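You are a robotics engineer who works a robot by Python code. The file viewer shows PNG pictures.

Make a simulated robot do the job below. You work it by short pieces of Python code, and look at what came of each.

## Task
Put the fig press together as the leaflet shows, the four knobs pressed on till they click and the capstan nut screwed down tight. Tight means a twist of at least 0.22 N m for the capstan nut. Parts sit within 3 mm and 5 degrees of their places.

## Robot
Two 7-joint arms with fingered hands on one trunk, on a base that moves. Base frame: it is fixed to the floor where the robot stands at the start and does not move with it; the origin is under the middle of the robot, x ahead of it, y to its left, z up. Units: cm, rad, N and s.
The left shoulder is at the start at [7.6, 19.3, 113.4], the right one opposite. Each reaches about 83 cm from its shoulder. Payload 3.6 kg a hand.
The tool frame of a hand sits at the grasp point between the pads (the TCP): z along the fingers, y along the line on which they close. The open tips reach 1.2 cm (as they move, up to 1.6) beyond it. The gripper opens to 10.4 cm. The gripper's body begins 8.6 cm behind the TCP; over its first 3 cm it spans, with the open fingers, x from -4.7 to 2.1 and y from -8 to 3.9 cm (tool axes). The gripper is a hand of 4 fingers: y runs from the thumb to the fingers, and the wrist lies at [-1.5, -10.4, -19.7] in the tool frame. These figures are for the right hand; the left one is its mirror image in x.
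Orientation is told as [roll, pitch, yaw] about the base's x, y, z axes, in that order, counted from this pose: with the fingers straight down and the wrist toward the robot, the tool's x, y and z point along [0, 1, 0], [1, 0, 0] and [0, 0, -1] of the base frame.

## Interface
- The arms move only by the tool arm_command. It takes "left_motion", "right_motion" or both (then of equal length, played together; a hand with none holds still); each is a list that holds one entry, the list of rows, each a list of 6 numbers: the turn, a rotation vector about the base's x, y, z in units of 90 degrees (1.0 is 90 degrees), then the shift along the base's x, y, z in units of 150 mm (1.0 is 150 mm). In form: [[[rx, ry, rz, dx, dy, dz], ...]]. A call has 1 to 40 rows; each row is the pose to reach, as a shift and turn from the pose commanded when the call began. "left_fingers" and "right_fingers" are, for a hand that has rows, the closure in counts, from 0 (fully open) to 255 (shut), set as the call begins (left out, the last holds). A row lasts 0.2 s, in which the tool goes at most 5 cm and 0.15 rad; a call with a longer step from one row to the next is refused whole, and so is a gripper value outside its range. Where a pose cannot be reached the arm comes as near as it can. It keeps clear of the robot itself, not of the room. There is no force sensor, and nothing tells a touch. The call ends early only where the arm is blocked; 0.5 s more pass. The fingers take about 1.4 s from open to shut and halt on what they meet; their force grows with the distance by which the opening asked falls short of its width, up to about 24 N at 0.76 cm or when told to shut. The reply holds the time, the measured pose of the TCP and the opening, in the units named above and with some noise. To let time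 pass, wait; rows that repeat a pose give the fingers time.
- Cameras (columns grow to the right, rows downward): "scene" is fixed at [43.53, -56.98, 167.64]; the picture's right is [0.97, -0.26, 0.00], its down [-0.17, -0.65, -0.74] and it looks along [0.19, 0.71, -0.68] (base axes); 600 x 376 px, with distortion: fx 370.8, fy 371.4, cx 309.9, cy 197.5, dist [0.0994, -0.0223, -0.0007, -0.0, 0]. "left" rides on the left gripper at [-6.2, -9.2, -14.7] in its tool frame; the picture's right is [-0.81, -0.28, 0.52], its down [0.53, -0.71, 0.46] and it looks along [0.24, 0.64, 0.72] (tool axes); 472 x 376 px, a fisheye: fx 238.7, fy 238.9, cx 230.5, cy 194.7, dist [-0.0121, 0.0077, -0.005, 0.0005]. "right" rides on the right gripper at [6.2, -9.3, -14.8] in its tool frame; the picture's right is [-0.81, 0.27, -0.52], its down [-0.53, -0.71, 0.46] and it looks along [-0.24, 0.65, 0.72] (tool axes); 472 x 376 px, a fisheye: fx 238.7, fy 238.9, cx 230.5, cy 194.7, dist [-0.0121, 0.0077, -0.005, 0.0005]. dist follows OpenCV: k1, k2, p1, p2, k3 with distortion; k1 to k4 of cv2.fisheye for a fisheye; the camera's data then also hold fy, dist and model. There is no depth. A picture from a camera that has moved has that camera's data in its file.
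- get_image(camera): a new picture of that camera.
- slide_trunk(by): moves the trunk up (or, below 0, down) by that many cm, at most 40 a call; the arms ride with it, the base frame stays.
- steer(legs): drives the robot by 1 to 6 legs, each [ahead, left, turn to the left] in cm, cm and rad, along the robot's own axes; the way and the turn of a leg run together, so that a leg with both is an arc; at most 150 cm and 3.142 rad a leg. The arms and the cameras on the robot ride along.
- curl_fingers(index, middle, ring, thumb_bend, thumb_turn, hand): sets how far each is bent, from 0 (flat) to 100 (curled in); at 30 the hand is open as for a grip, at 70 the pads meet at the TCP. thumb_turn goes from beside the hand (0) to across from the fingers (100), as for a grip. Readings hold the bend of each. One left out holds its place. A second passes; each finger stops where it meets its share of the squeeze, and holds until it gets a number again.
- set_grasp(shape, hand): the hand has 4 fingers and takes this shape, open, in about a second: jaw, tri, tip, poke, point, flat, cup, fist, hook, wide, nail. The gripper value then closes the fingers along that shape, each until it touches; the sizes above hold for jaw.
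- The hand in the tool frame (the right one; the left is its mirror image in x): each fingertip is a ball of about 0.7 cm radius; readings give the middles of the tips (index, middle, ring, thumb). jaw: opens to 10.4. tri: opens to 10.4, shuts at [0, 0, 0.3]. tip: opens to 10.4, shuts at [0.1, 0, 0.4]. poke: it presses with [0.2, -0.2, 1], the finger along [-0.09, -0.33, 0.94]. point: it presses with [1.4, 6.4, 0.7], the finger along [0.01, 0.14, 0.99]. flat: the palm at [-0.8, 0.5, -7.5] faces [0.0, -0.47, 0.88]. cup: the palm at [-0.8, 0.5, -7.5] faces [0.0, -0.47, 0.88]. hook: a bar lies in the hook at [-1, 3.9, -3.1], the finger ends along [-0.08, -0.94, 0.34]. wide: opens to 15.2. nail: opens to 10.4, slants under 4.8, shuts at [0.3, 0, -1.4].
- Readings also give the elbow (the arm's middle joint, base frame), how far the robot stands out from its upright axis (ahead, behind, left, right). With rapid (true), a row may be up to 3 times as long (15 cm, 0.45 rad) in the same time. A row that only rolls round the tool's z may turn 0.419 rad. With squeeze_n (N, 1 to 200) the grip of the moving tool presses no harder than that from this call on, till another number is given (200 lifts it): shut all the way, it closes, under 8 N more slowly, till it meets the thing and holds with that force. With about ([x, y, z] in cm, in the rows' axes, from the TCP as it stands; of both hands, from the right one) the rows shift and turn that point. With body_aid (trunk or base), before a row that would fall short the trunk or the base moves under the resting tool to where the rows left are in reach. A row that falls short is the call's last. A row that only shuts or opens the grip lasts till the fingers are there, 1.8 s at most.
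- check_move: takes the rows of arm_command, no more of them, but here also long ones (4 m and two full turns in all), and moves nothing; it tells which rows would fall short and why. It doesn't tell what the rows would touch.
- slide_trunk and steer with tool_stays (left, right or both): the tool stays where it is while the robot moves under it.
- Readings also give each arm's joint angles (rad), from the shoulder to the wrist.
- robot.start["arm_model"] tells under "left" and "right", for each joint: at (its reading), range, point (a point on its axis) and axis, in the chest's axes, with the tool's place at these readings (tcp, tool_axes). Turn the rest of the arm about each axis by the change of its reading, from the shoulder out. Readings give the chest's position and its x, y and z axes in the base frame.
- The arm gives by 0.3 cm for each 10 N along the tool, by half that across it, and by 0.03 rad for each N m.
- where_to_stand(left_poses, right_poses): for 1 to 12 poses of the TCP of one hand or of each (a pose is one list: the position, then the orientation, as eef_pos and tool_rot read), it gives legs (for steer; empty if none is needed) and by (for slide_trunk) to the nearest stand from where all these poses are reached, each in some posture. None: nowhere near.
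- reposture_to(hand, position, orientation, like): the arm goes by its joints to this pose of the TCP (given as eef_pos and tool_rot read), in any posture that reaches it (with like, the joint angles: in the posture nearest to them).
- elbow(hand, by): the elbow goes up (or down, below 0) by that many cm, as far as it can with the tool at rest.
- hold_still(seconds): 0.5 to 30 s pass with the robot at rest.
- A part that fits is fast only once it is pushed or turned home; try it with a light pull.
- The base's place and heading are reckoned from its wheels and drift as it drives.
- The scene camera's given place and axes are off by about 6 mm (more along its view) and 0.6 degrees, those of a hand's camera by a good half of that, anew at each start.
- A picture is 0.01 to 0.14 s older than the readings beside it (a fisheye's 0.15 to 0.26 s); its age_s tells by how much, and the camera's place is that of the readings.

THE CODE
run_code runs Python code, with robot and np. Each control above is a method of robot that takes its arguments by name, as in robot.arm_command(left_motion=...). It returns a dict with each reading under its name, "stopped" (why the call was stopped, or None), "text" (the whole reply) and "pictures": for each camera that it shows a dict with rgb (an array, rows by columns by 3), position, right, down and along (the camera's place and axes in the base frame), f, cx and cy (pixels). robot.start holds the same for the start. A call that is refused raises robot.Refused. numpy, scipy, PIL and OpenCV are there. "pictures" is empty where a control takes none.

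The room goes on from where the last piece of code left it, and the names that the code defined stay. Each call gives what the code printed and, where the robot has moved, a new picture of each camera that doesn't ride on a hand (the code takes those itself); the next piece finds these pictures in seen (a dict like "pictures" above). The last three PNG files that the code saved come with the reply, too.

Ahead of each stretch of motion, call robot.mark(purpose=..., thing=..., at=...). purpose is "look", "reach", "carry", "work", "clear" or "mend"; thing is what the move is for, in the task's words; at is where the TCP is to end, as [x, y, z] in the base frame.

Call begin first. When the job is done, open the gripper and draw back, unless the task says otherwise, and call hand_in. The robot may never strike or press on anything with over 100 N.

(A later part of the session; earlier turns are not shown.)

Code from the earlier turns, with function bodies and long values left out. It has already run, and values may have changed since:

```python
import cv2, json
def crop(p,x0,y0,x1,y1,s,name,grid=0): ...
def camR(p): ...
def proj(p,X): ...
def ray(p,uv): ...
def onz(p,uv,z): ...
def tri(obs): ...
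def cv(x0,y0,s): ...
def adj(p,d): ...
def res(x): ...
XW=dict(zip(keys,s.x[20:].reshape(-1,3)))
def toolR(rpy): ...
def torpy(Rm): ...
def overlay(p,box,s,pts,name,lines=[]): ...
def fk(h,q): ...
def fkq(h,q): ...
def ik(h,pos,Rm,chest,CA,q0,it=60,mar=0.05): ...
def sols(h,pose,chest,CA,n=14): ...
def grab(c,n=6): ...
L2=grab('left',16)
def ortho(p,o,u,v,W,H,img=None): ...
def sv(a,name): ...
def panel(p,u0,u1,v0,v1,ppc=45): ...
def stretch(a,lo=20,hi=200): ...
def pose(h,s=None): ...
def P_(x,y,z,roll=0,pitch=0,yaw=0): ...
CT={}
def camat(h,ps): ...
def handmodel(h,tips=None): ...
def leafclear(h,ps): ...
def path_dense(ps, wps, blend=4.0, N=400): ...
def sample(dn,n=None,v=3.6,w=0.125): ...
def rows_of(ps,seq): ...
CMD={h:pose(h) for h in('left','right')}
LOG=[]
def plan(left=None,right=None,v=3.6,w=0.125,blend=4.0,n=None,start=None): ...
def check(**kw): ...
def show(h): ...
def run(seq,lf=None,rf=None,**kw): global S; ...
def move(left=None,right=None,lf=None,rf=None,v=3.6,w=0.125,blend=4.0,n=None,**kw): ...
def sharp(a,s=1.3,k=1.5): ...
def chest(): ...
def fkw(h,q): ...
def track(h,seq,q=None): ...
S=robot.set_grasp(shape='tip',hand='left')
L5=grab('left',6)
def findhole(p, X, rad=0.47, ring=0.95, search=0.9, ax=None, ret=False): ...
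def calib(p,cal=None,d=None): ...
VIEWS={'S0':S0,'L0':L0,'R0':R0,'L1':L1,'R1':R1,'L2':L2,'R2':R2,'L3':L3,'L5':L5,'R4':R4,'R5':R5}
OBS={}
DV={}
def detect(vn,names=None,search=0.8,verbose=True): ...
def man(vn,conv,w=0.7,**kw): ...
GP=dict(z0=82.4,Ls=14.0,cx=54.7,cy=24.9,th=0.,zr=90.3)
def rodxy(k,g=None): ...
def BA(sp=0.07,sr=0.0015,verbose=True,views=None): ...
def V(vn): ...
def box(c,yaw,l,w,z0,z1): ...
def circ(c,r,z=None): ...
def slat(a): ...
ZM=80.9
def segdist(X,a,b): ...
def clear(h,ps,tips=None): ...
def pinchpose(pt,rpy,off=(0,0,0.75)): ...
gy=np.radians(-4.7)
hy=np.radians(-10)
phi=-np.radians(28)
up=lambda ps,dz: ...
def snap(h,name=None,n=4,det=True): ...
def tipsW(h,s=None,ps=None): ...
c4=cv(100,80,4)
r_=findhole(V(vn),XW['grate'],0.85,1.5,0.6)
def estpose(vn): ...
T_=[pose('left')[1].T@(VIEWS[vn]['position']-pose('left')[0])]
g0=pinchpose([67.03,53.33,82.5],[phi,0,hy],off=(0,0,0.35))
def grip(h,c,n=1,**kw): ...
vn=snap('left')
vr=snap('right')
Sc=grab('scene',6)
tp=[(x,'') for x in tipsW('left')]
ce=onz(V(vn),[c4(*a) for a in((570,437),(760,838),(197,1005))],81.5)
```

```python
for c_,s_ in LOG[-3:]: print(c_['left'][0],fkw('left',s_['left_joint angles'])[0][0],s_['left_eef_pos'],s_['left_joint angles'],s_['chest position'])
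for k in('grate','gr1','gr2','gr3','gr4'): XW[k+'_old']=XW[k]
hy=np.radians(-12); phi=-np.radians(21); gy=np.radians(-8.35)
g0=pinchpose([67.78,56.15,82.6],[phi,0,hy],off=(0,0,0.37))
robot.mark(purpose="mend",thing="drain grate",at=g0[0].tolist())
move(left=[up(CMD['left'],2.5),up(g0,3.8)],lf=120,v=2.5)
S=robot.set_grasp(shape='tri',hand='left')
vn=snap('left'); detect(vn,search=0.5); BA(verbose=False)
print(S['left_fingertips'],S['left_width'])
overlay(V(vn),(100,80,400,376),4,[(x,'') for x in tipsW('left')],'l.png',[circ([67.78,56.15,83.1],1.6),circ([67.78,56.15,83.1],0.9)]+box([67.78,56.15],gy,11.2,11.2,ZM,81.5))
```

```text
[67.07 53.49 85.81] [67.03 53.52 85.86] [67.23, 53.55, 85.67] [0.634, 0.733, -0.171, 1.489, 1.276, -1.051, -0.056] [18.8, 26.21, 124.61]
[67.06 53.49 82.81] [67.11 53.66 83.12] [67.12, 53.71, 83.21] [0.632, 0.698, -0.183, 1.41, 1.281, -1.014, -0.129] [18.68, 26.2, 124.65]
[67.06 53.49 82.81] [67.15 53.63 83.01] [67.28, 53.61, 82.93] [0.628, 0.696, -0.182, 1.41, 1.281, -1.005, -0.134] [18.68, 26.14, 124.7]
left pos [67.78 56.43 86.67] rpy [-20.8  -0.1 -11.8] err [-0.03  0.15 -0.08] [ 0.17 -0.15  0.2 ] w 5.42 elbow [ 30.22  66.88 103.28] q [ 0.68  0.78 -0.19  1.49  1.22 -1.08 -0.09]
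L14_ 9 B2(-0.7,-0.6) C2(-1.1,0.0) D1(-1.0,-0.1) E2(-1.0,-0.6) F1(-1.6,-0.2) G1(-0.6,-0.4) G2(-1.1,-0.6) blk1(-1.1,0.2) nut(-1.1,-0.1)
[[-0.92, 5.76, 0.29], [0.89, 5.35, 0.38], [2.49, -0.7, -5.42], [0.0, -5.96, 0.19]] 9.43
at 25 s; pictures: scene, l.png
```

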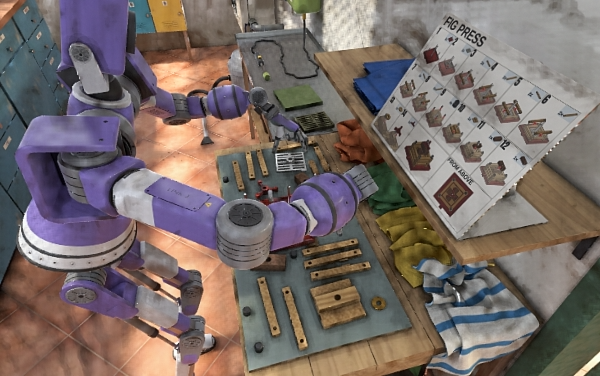

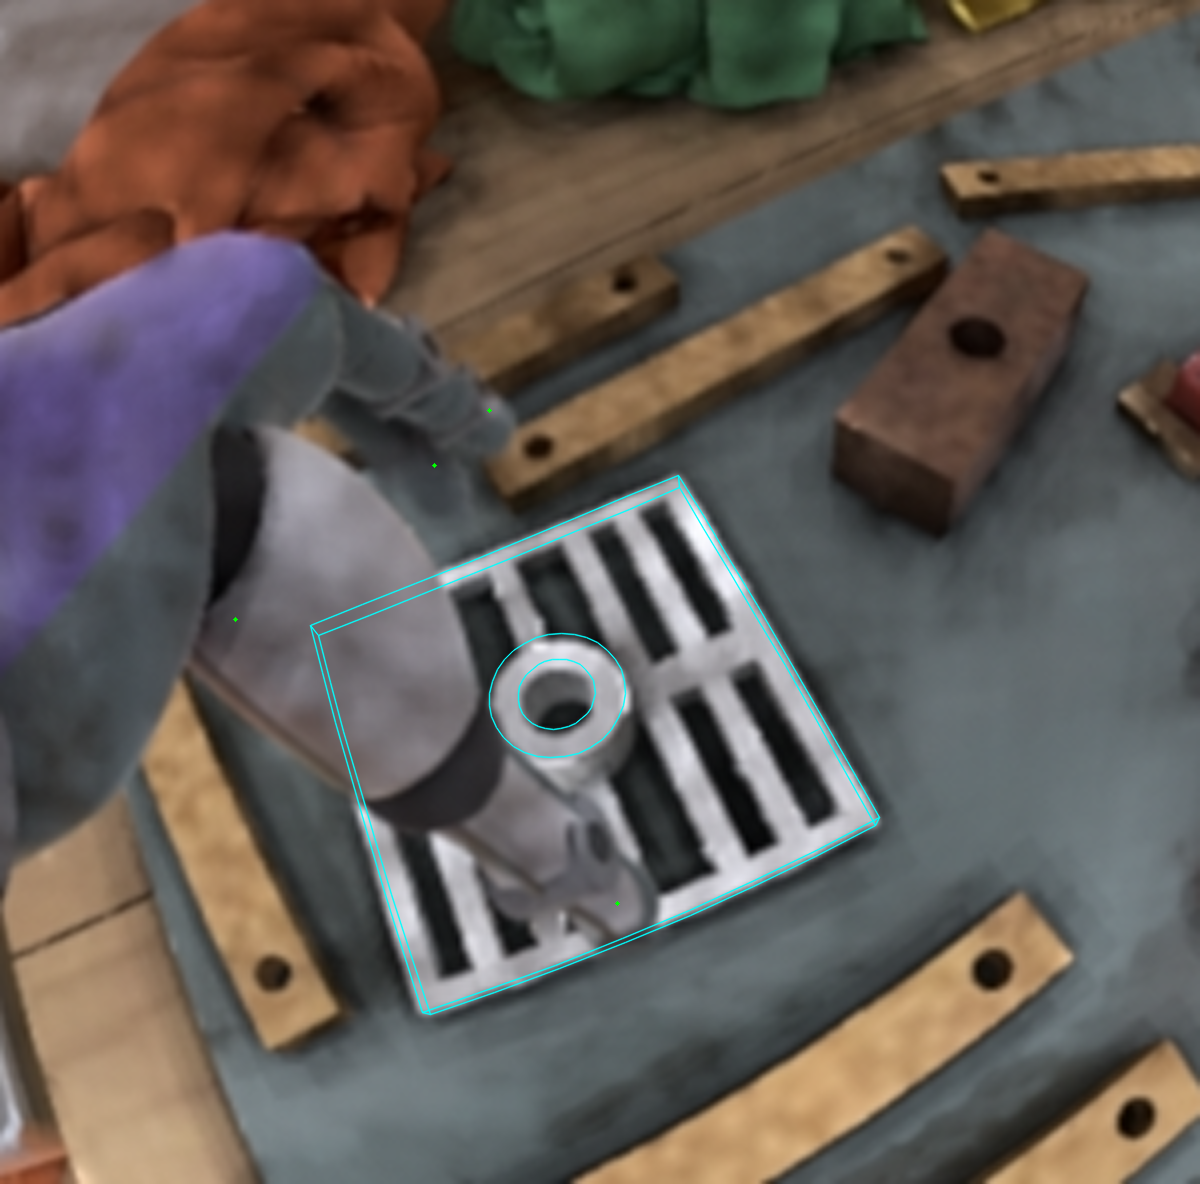

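```python
def fkerr(h): return fkw(h,S[h+'_joint angles'])[0][0]-CMD[h][0]
print(fkerr('left'))
g0=pinchpose([67.78,56.1,82.83],[phi,0,hy],off=(0,0,0.37)); print(g0[0])
move(left=g0,lf=135,v=1.0)
print(fkerr('left'),S['left_fingertips'],S['left_bend'])
vn=snap('left'); detect(vn,search=0.5); BA(verbose=False); print(estpose(vn)[0]-CMD['left'][0],GP['z0'])
overlay(V(vn),(150,150,340,340),7,[(x,'') for x in tipsW('left',ps=estpose(vn))],'l.png',[circ([67.78,56.15,82.9],1.6),circ([67.78,56.15,82.9],0.9)]+box([67.78,56.15],gy,11.2,11.2,ZM,81.5))
```

```text
[-0.08  0.14  0.02]
[67.81 56.23 83.18]
left pos [67.96 56.37 83.24] rpy [-20.9  -0.3 -11.6] err [0.15 0.14 0.06] [ 0.03 -0.3   0.37] w 4.88 elbow [ 30.19  66.13 102.23] q [ 0.67  0.73 -0.21  1.4   1.22 -1.02 -0.17]
[0.04 0.12 0.22] [[-0.91, 3.15, 0.41], [0.87, 3.23, 0.3], [2.49, -0.7, -5.42], [0.01, -3.05, 0.29]] [52.0, 51.0, 95.0, 52.0, 100.0]
L15_ 9 B2(-1.2,-0.1) C2(-1.3,0.4) D1(-0.8,0.3) E2(-1.9,0.3) F1(-1.3,0.4) F2(-0.9,0.4) G1(-1.1,0.2) blk1(-1.0,0.3) nut(-1.0,0.3)
[ 0.22  0.02 -0.02] 82.04305832462136
at 29 s; pictures: scene, l.png
```

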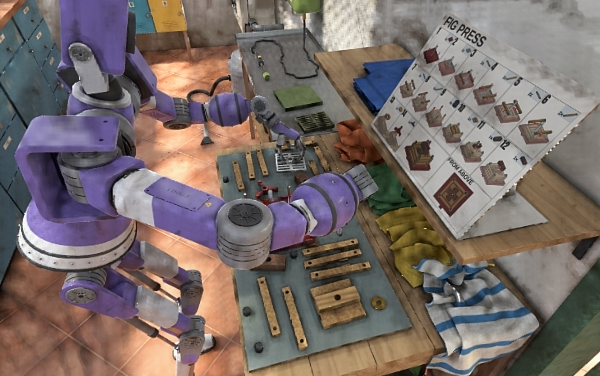

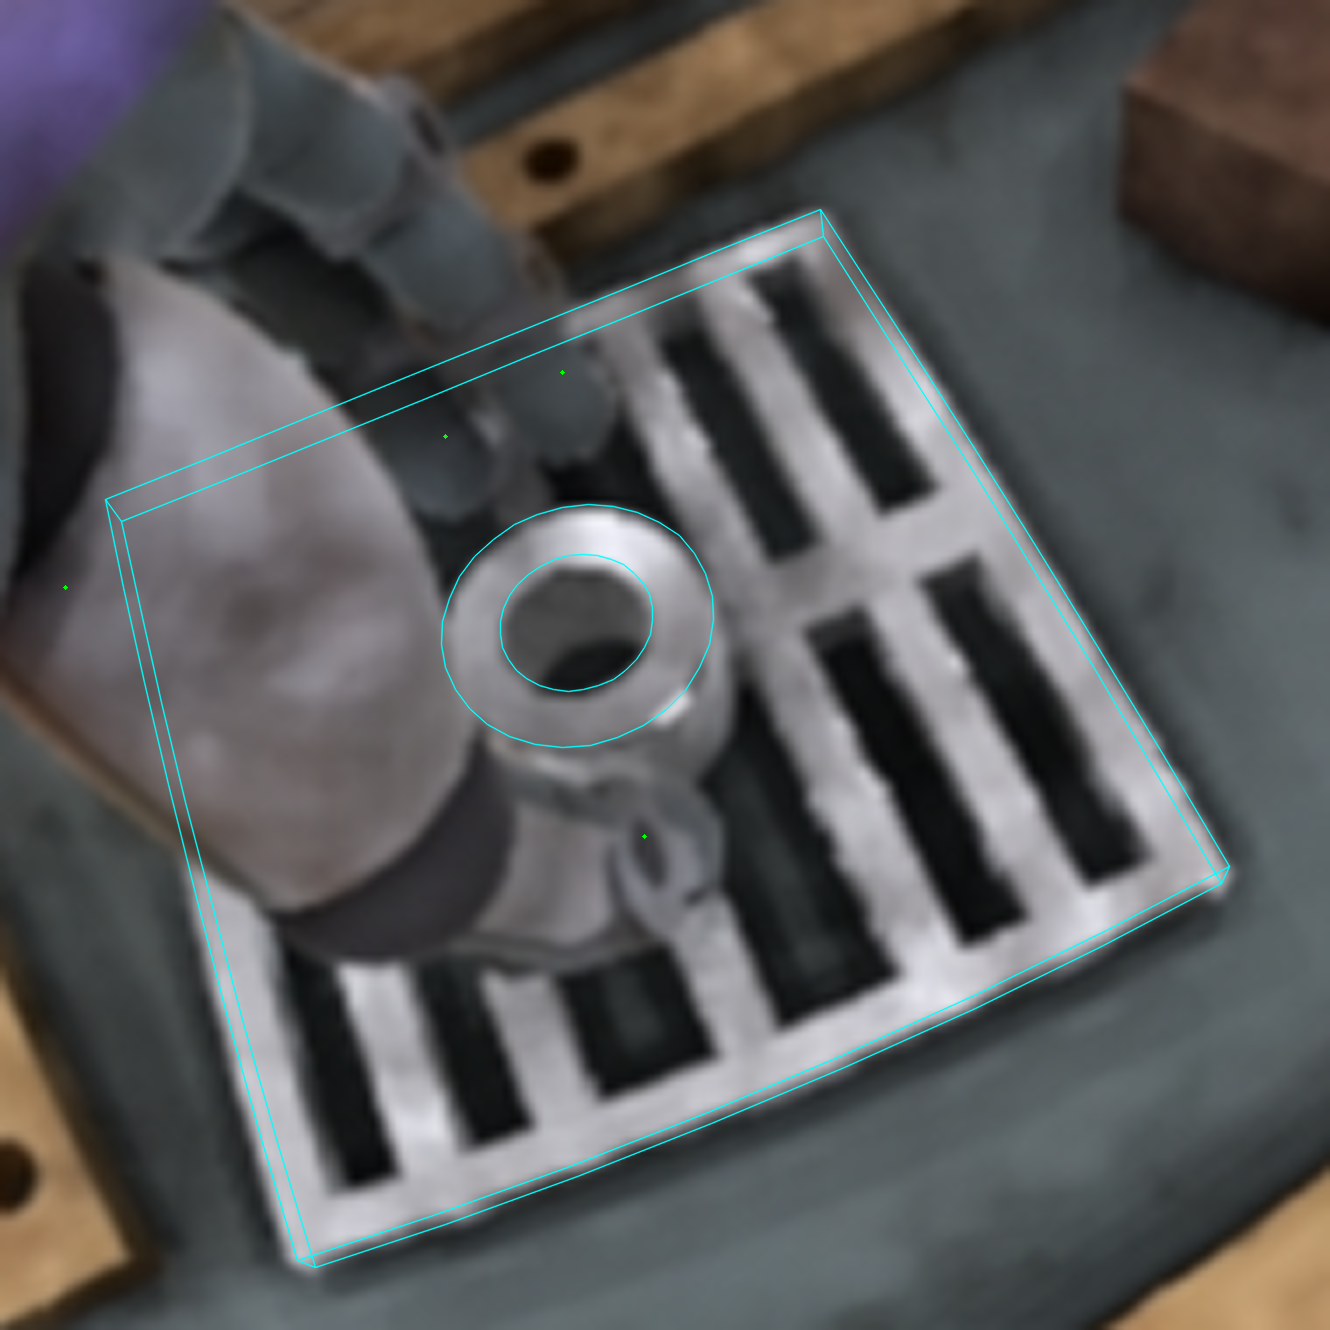

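```python
grip('left',255,squeeze_n=10)
print(fkerr('left'),S['left_fingertips'],S['left_bend'],S['time_s'])
vn=snap('left'); detect(vn,search=0.5); BA(verbose=False); print(estpose(vn)[0]-CMD['left'][0],GP['z0'])
overlay(V(vn),(150,150,340,340),7,[(x,'') for x in tipsW('left',ps=estpose(vn))],'l.png',[circ([67.78,56.15,82.9],1.6),circ([67.78,56.15,82.9],0.9)]+box([67.78,56.15],gy,11.2,11.2,ZM,81.5))
```

```text
left pos [67.93 56.26 83.29] rpy [-20.9  -0.2 -11.6] err [0.12 0.03 0.11] [ 0.04 -0.24  0.37] w 2.65 elbow [ 30.29  65.81 102.03] q [ 0.67  0.73 -0.21  1.4   1.22 -1.02 -0.17]
[0.04 0.02 0.14] [[-0.96, 1.46, 0.36], [0.88, 1.71, 0.44], [2.49, -0.7, -5.42], [-0.04, -2.67, 0.27]] [63.0, 62.0, 95.0, 56.0, 100.0] 30.1
L16_ 9 B2(1.0,-0.2) C2(0.8,0.1) D1(0.3,0.4) E2(-0.1,-0.4) F1(-0.1,0.1) F2(0.3,-0.4) G1(0.5,-0.5) blk1(0.3,-0.4) nut(0.9,-0.3)
[ 0.2  -0.01 -0.07] 82.06455169737775
at 30 s; pictures: scene, l.png
```

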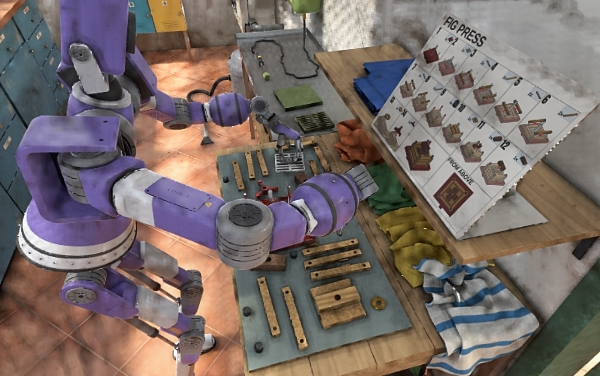

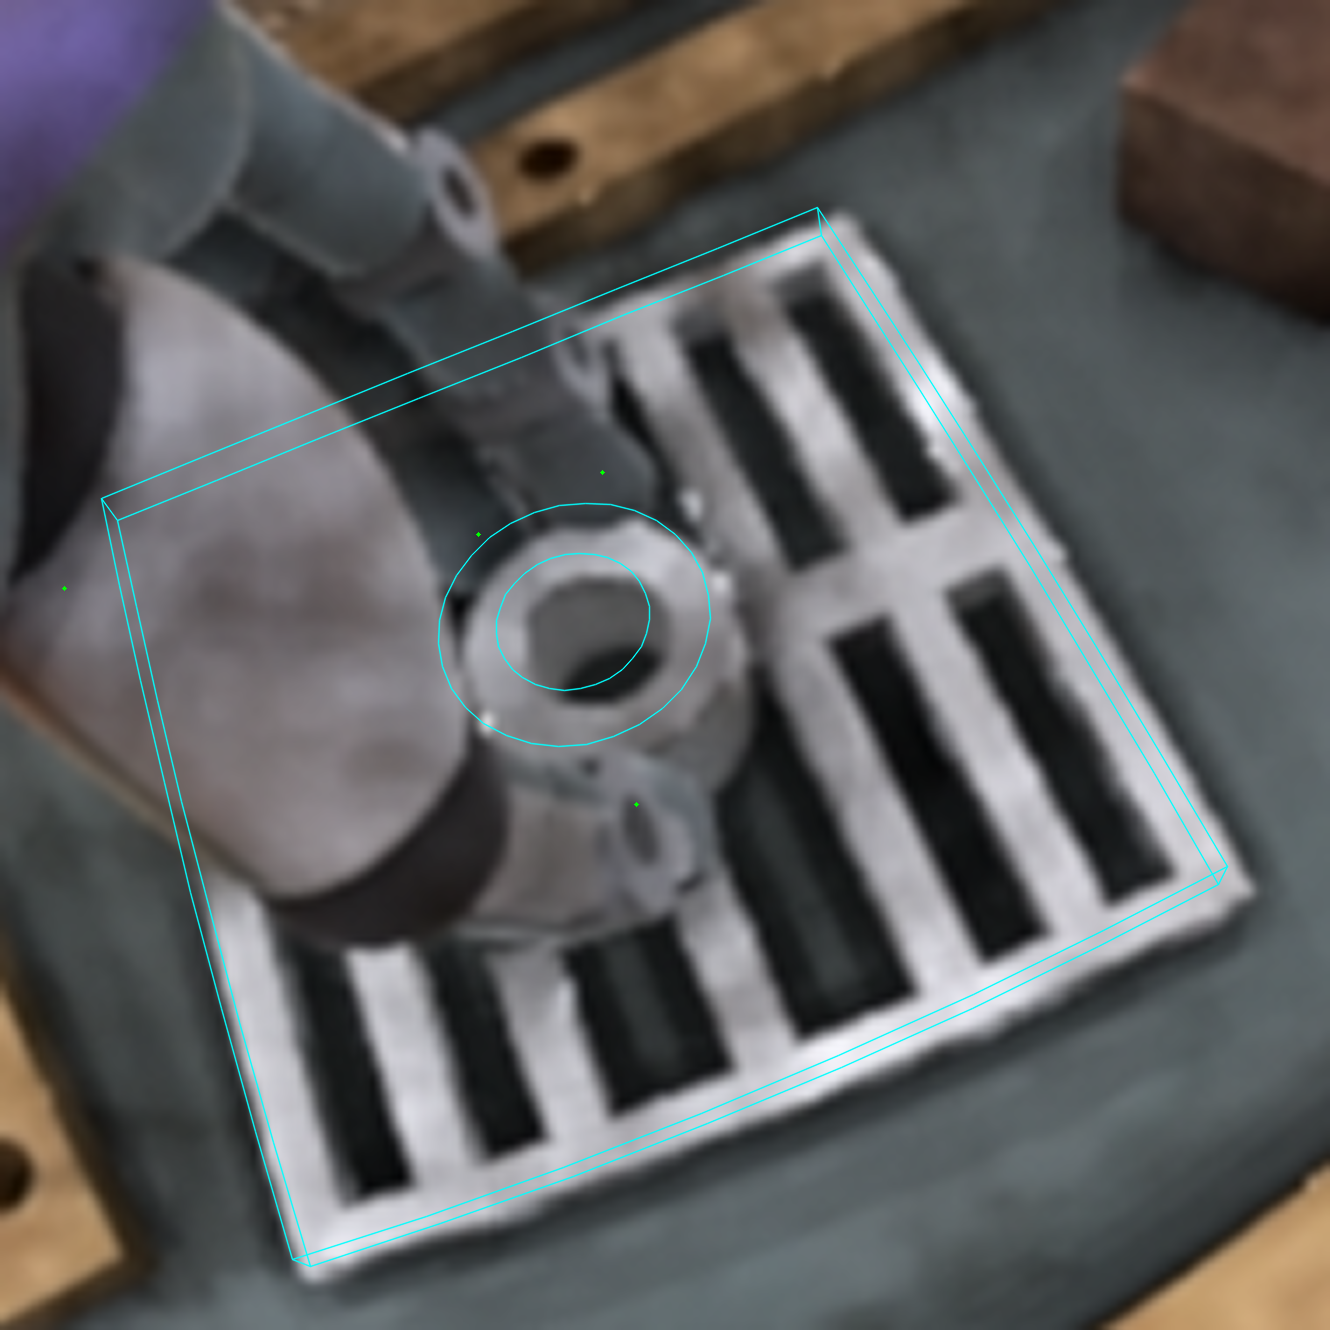

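```python
vG=vn
robot.mark(purpose="carry",thing="drain grate",at=[54.9,25.2,84.2])
move(left=up(CMD['left'],7),v=1.8)
print(S['left_fingertips'],S['left_bend'])
vn=snap('left'); vr=snap('right',det=False); Sc=grab('scene',4)
a=VIEWS[vG]['f32'][150:340,150:340]; b=VIEWS[vn]['f32'][150:340,150:340]
sv(cv2.resize(np.hstack([a,b]).astype(np.float32),None,fx=4.5,fy=4.5,interpolation=cv2.INTER_CUBIC),'l.png')
overlay(V('R5')|{'rgb':VIEWS[vr]['rgb']},(200,30,310,130),10,[],'r.png',box([67.6,55.95],gy,11.2,11.2,ZM+7,81.5+7))
overlay(calib(Sc),(255,100,335,180),12,[],'s.png',box([67.6,55.95],gy,11.2,11.2,ZM+7,81.5+7))
```

```text
left pos [67.88 56.2  90.21] rpy [-20.9  -0.2 -11.8] err [ 0.07 -0.03  0.03] [ 0.11 -0.2   0.2 ] w 0.0 elbow [ 30.72  67.78 104.32] q [ 0.71  0.82 -0.18  1.55  1.23 -1.14 -0.02]
[[-0.88, 0.32, 0.36], [0.85, 0.37, 0.51], [2.49, -0.7, -5.42], [0.08, -0.67, 0.42]] [70.0, 71.0, 95.0, 70.0, 100.0]
at 32 s; pictures: scene, l.png, r.png, s.png
```

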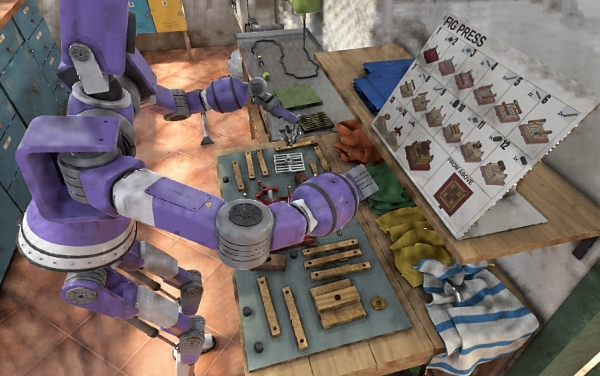

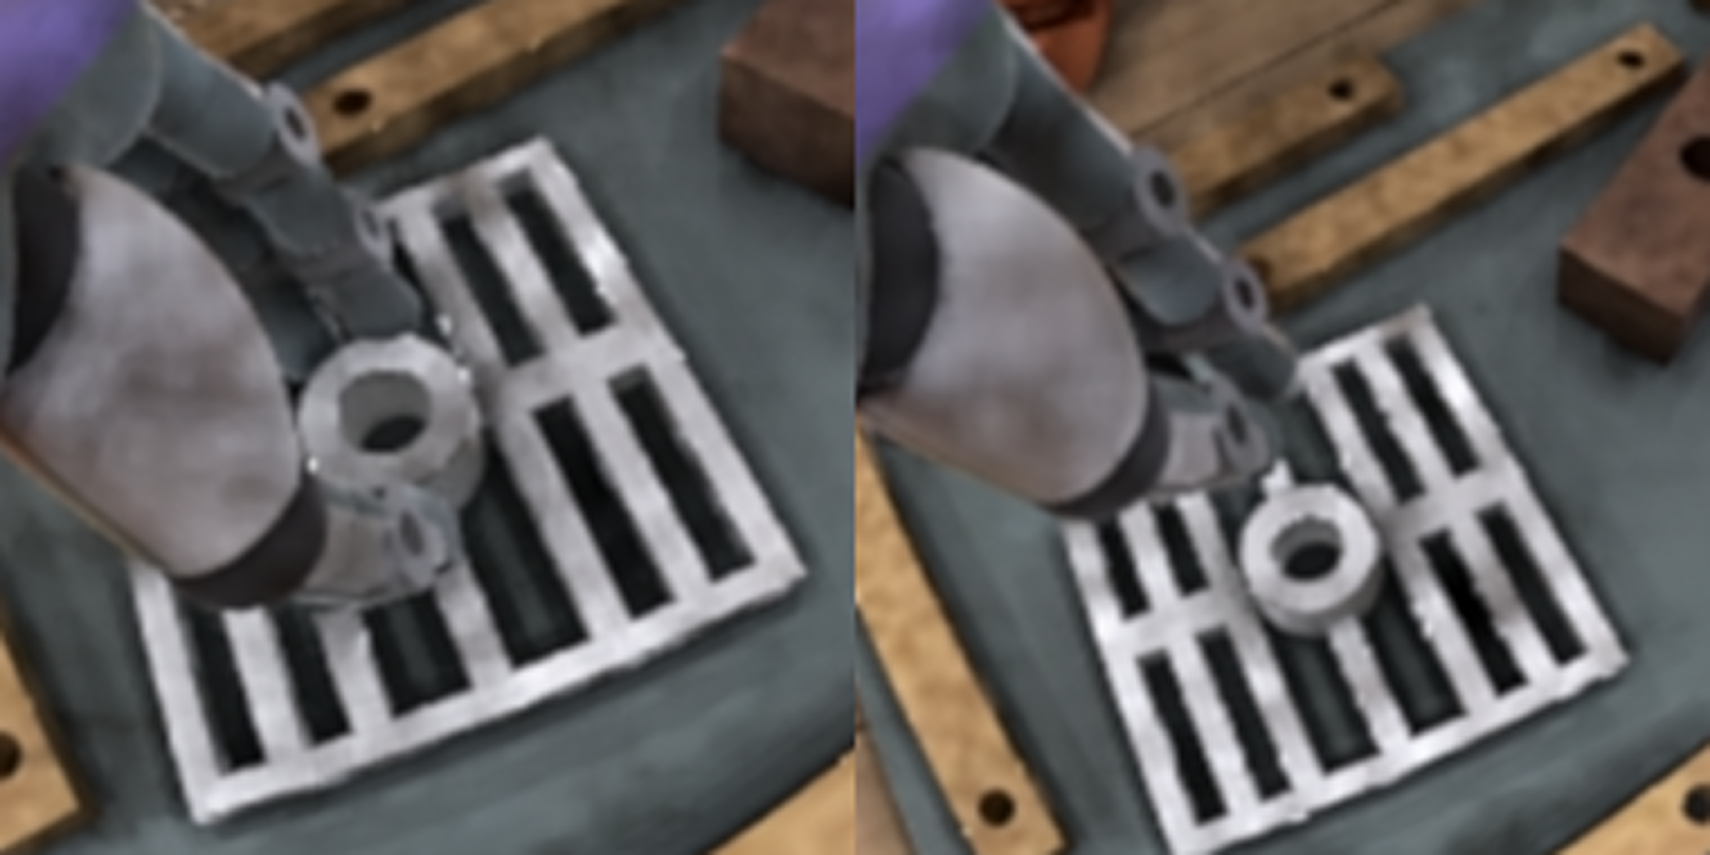

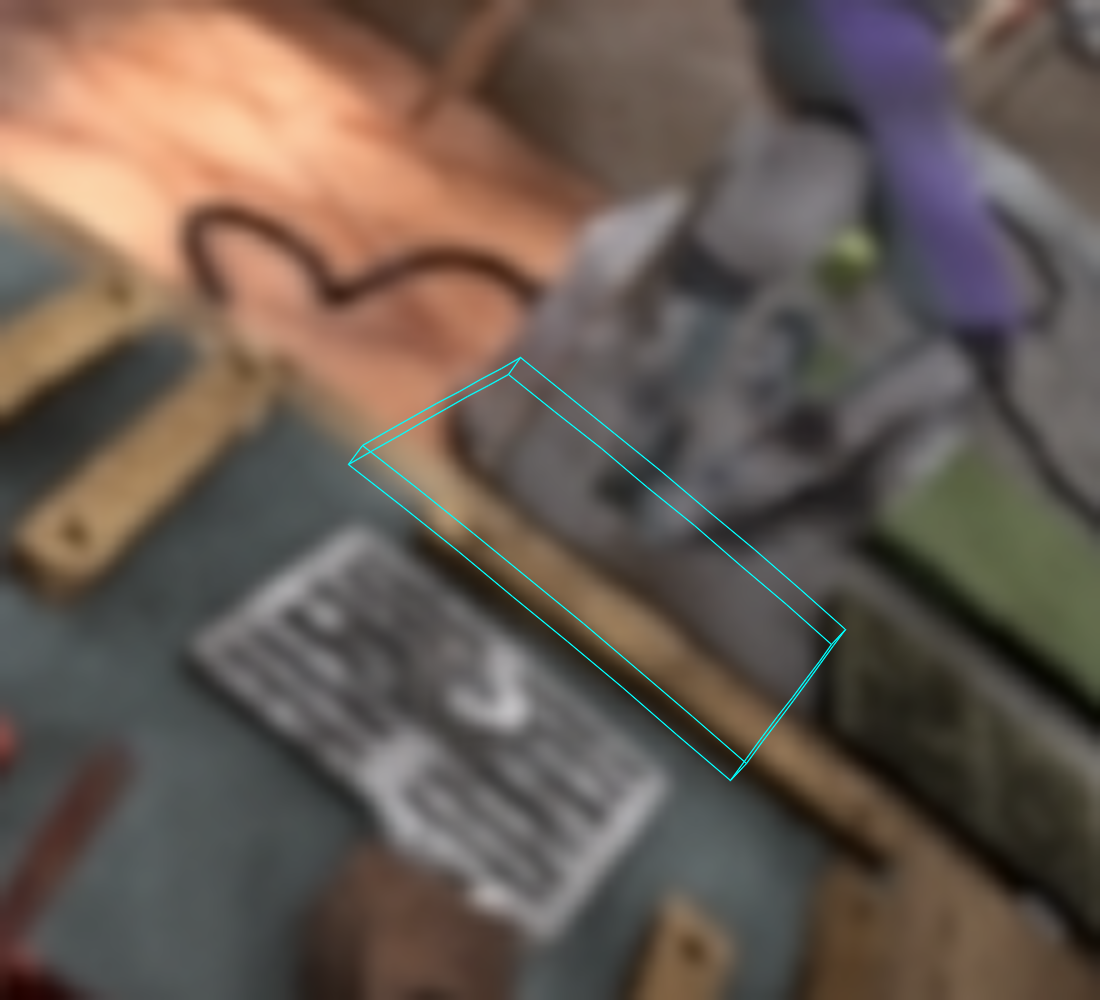

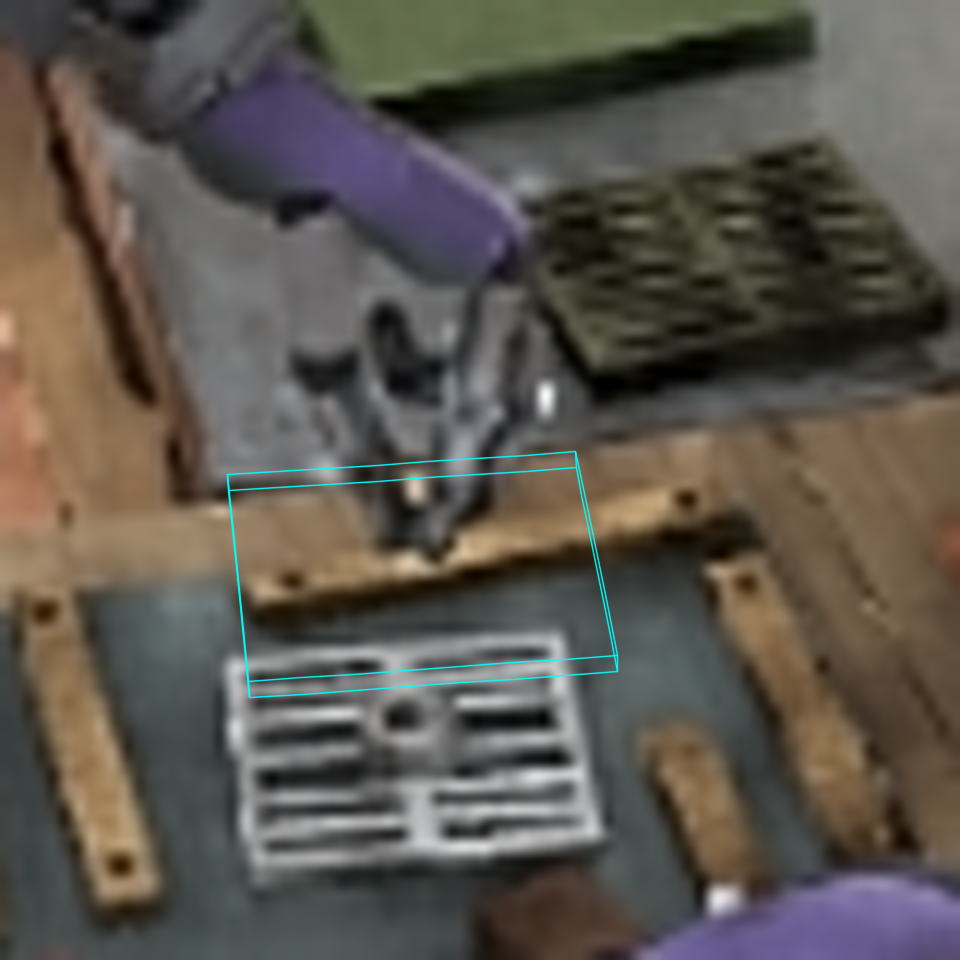

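```python
detect(vn,search=0.5); BA(verbose=False)
c7=cv(150,150,7); c45=cv(150,150,4.5)
print('hub top',tri([(V('L14_'),c4(557,700)),(V('L15_'),c7(578,630))]))
for v_,uv in(('L14_',c4(557,700)),('L15_',c7(578,630))):
    print([onz(V(v_),uv,z)[0] for z in(82.5,82.7,82.9)])
print('corners',onz(V('L15_'),[c7(822,212),c7(1229,872),c7(300,1260)],81.5))
ce=onz(V(vn),[c45(1422-855,308),c45(1628-855,660)],81.5); print(ce,np.degrees(np.arctan2(*(ce[0]-ce[1])[[1,0]])))
print([onz(V(vn),c45(1309-855,548),z)[0] for z in(82.5,82.7,82.9)])
gc=np.array([67.65,55.95])
overlay(V(vn),(170,190,340,350),8,[],'l.png',[circ([*gc,82.7],1.6),circ([*gc,82.7],0.9),circ([*gc,81.5],1.6)]+box(gc,gy,11.2,11.2,ZM,81.5))
```

```text
L17_ 10 A2(-1.0,-0.3) B2(-1.1,-0.5) C2(-1.2,-0.3) D1(-0.5,-0.7) E2(-0.7,0.4) F2(-0.6,0.2) G1(-0.7,0.3) G2(-0.8,0.3) blk1(-0.6,0.4) nut(-1.0,-0.0)
hub top (array([67.95, 56.15, 82.39]), [array([ 0.2, -0.1]), array([-0.2,  0.1])])
[array([67.9 , 56.18, 82.5 ]), array([67.8, 56.2, 82.7]), array([67.71, 56.21, 82.9 ])]
[array([67.88, 56.14, 82.5 ]), array([67.77, 56.16, 82.7 ]), array([67.65, 56.18, 82.9 ])]
corners [[72.43 49.8  81.5 ]
 [61.37 51.46 81.5 ]
 [63.03 62.47 81.5 ]]
[[71.86 49.41 81.5 ]
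 [60.81 50.89 81.5 ]] -7.593040133299371
[array([67.23, 55.67, 82.5 ]), array([67.15, 55.69, 82.7 ]), array([67.07, 55.7 , 82.9 ])]
at 32 s; pictures: l.png
```

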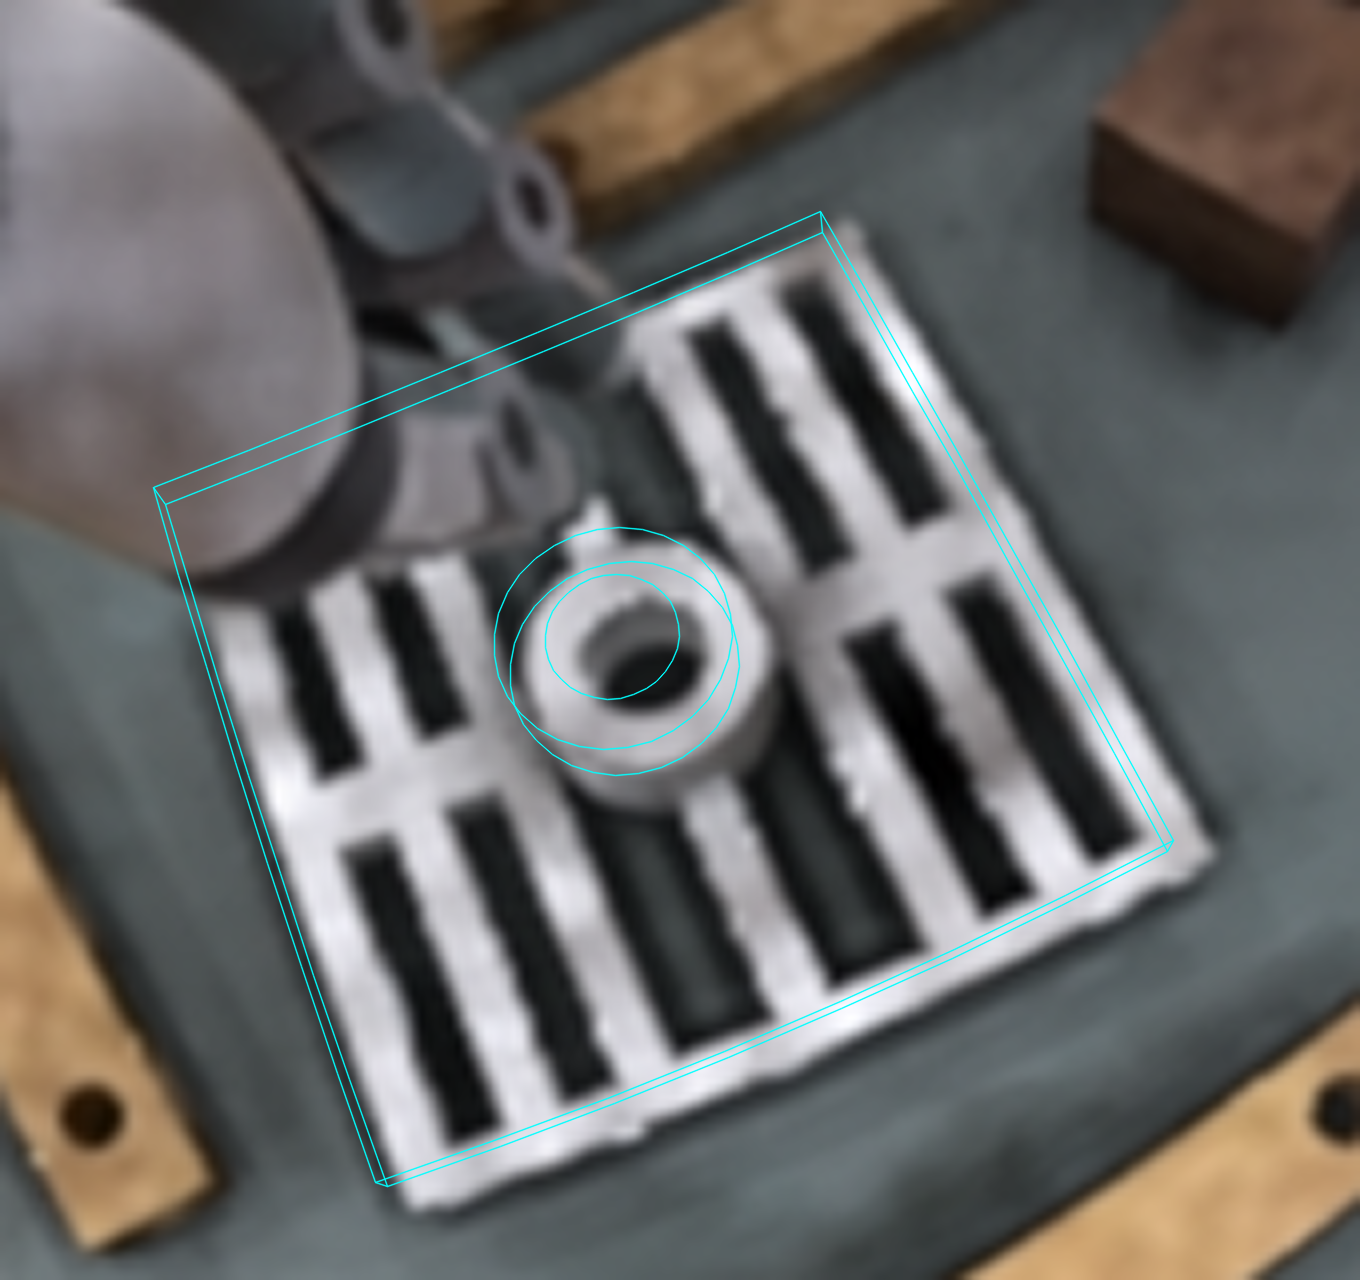

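```python
gy=np.radians(-7.6); hy=gy; phi=-np.radians(18)
g0=pinchpose([67.15,55.72,82.22],[phi,0,hy],off=(0,0,0.37)); print(g0[0])
robot.mark(purpose="mend",thing="drain grate",at=g0[0].tolist())
move(left=[up(g0,4),g0],lf=130,v=1.3,blend=1.5)
print(fkerr('left'),S['left_fingertips'],S['left_bend'])
vn=snap('left'); detect(vn,search=0.5); BA(verbose=False); print(estpose(vn)[0]-CMD['left'][0],GP['z0'])
gc=np.array([67.15,55.68])
overlay(V(vn),(150,150,340,340),7,[(x,'') for x in tipsW('left',ps=estpose(vn))],'l.png',[circ([*gc,82.7],1.6),circ([*gc,82.7],0.9)]+box(gc,gy,11.2,11.2,ZM,81.45))
```

```text
[67.17 55.83 82.57]
left pos [67.35 55.97 83.11] rpy [-18.3  -0.3  -7.4] err [0.18 0.14 0.54] [-0.37 -0.24  0.15] w 5.01 elbow [ 29.    66.14 102.  ] q [ 0.61  0.75 -0.21  1.51  1.09 -0.98  0.  ]
[0.17 0.2  0.48] [[-0.91, 3.26, 0.41], [0.83, 3.21, 0.44], [2.49, -0.7, -5.42], [-0.23, -3.38, 0.27]] [50.0, 51.0, 95.0, 51.0, 99.0]
L19_ 8 C2(1.4,-0.3) D1(1.2,0.0) E2(0.7,0.4) F1(0.7,0.2) F2(0.8,-0.3) G1(0.6,-0.3) blk1(0.7,-0.2) nut(0.9,-0.6)
[0.24 0.04 0.52] 82.03894308703941
at 34 s; pictures: scene, l.png
```

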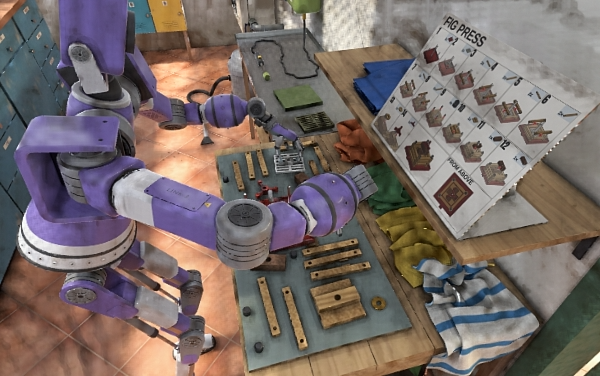

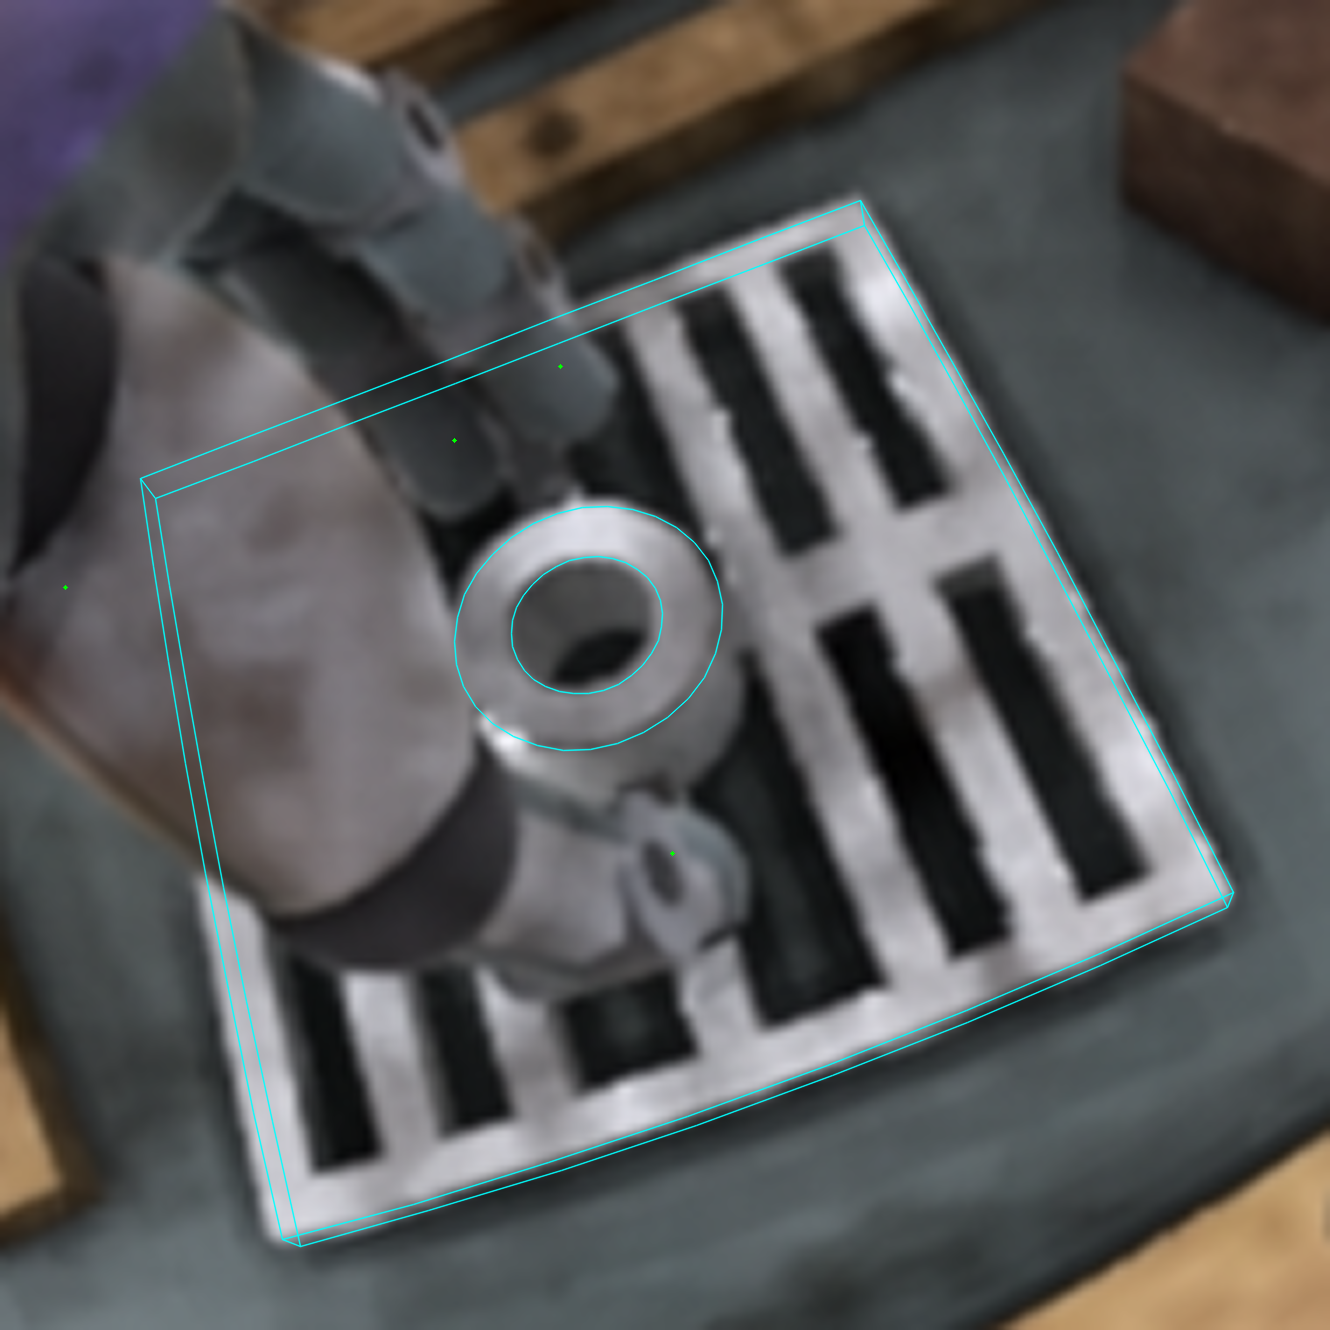

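```python
g1=(CMD['left'][0]+[-0.1,-0.1,0.15],CMD['left'][1])
run({'left':[g1]*5},lf=255,squeeze_n=200)
print(fkerr('left'),S['left_fingertips'],S['left_bend'],S['time_s'])
vn=snap('left'); detect(vn,search=0.5); BA(verbose=False); print(estpose(vn)[0],estpose(vn)[0]-CMD['left'][0],GP['z0'])
overlay(V(vn),(150,150,340,340),7,[(x,'') for x in tipsW('left',ps=estpose(vn))],'l.png',[circ([*gc,82.7],1.6),circ([*gc,82.7],0.9)]+box(gc,gy,11.2,11.2,ZM,81.45))
print(tipsW('left',ps=estpose(vn)))
```

```text
left pos [67.26 55.75 83.19] rpy [-18.2  -0.3  -7.4] err [0.19 0.02 0.47] [-0.26 -0.26  0.15] w 2.68 elbow [ 28.65  66.35 101.75] q [ 0.6   0.75 -0.21  1.52  1.08 -0.97  0.01]
[0.27 0.09 0.48] [[-0.88, 1.93, 0.45], [0.84, 1.8, 0.44], [2.49, -0.7, -5.42], [-0.06, -2.37, 0.32]] [60.0, 61.0, 95.0, 58.0, 100.0] 35.5
L20_ 8 C2(1.1,-0.3) D1(1.0,-0.2) E2(1.0,-0.3) F1(1.1,-0.6) F2(0.7,-0.7) G1(0.9,-0.8) blk1(0.9,-0.8) nut(1.3,-0.5)
[67.3  55.85 83.14] [0.24 0.12 0.42] 82.0433529840116
[[69.09 54.63 83.  ]
 [69.17 56.27 82.47]
 [67.13 59.97 87.52]
 [64.93 56.01 82.85]]
at 35 s; pictures: scene, l.png
```

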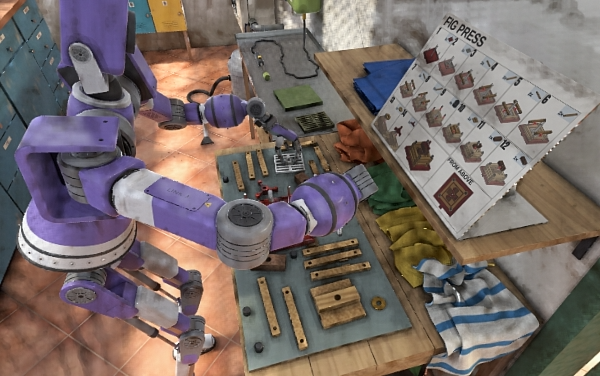

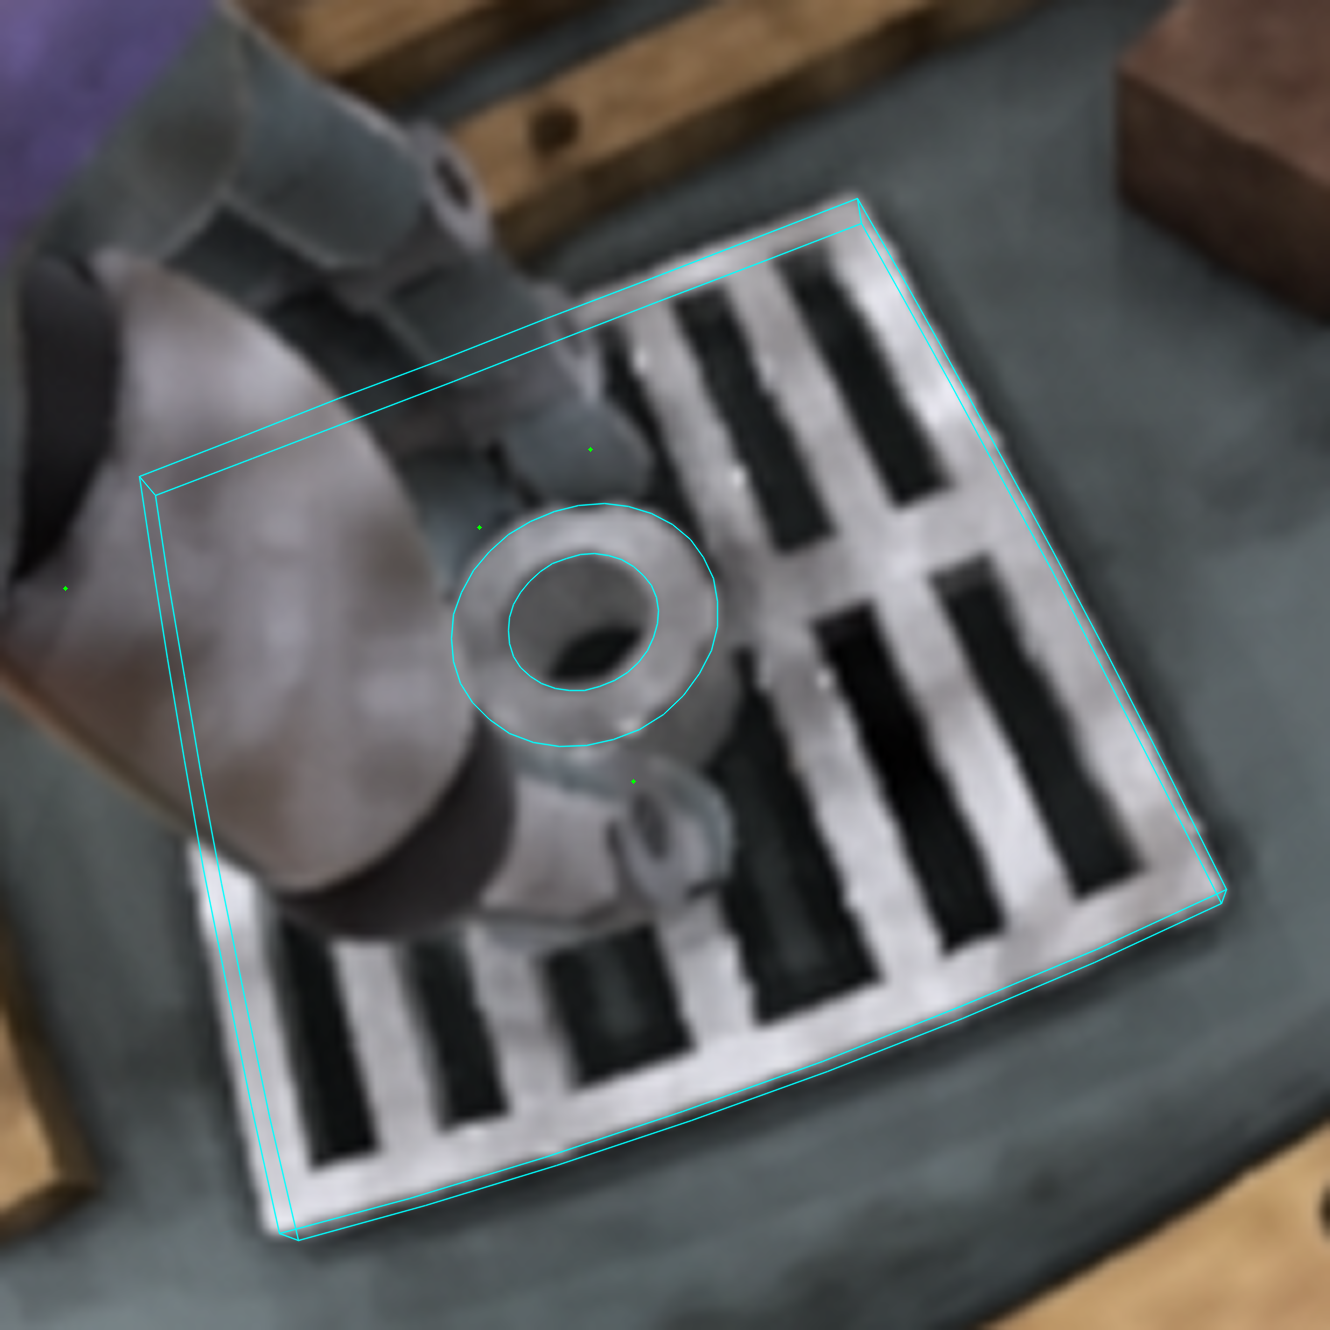

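```python
vG=vn
robot.mark(purpose="carry",thing="drain grate",at=[54.9,25.2,84.2])
move(left=up(CMD['left'],2.2),v=0.7)
print(S['left_fingertips'],S['left_bend'],fkerr('left'))
vn=snap('left')
def pair(v1,v2,box_,s,name):
    x0,y0,x1,y1=box_; a=VIEWS[v1]['f32'][y0:y1,x0:x1]; b=VIEWS[v2]['f32'][y0:y1,x0:x1]
    sv(cv2.resize(np.hstack([a,b]).astype(np.float32),None,fx=s,fy=s,interpolation=cv2.INTER_CUBIC),name)
pair(vG,vn,(150,150,340,340),4.5,'l.png')
```

```text
left pos [67.16 55.8  84.82] rpy [-18.   -0.1  -7.5] err [ 0.09  0.07 -0.1 ] [-0.06 -0.11  0.09] w 1.96 elbow [ 28.98  67.09 102.41] q [ 0.61  0.77 -0.2   1.57  1.08 -1.01  0.05]
[[-0.99, 1.56, 0.35], [1.01, 1.81, 0.28], [2.49, -0.67, -6.55], [-0.02, -1.99, 0.31]] [62.0, 62.0, 100.0, 61.0, 100.0] [ 0.01  0.15 -0.1 ]
at 37 s; pictures: scene, l.png
```

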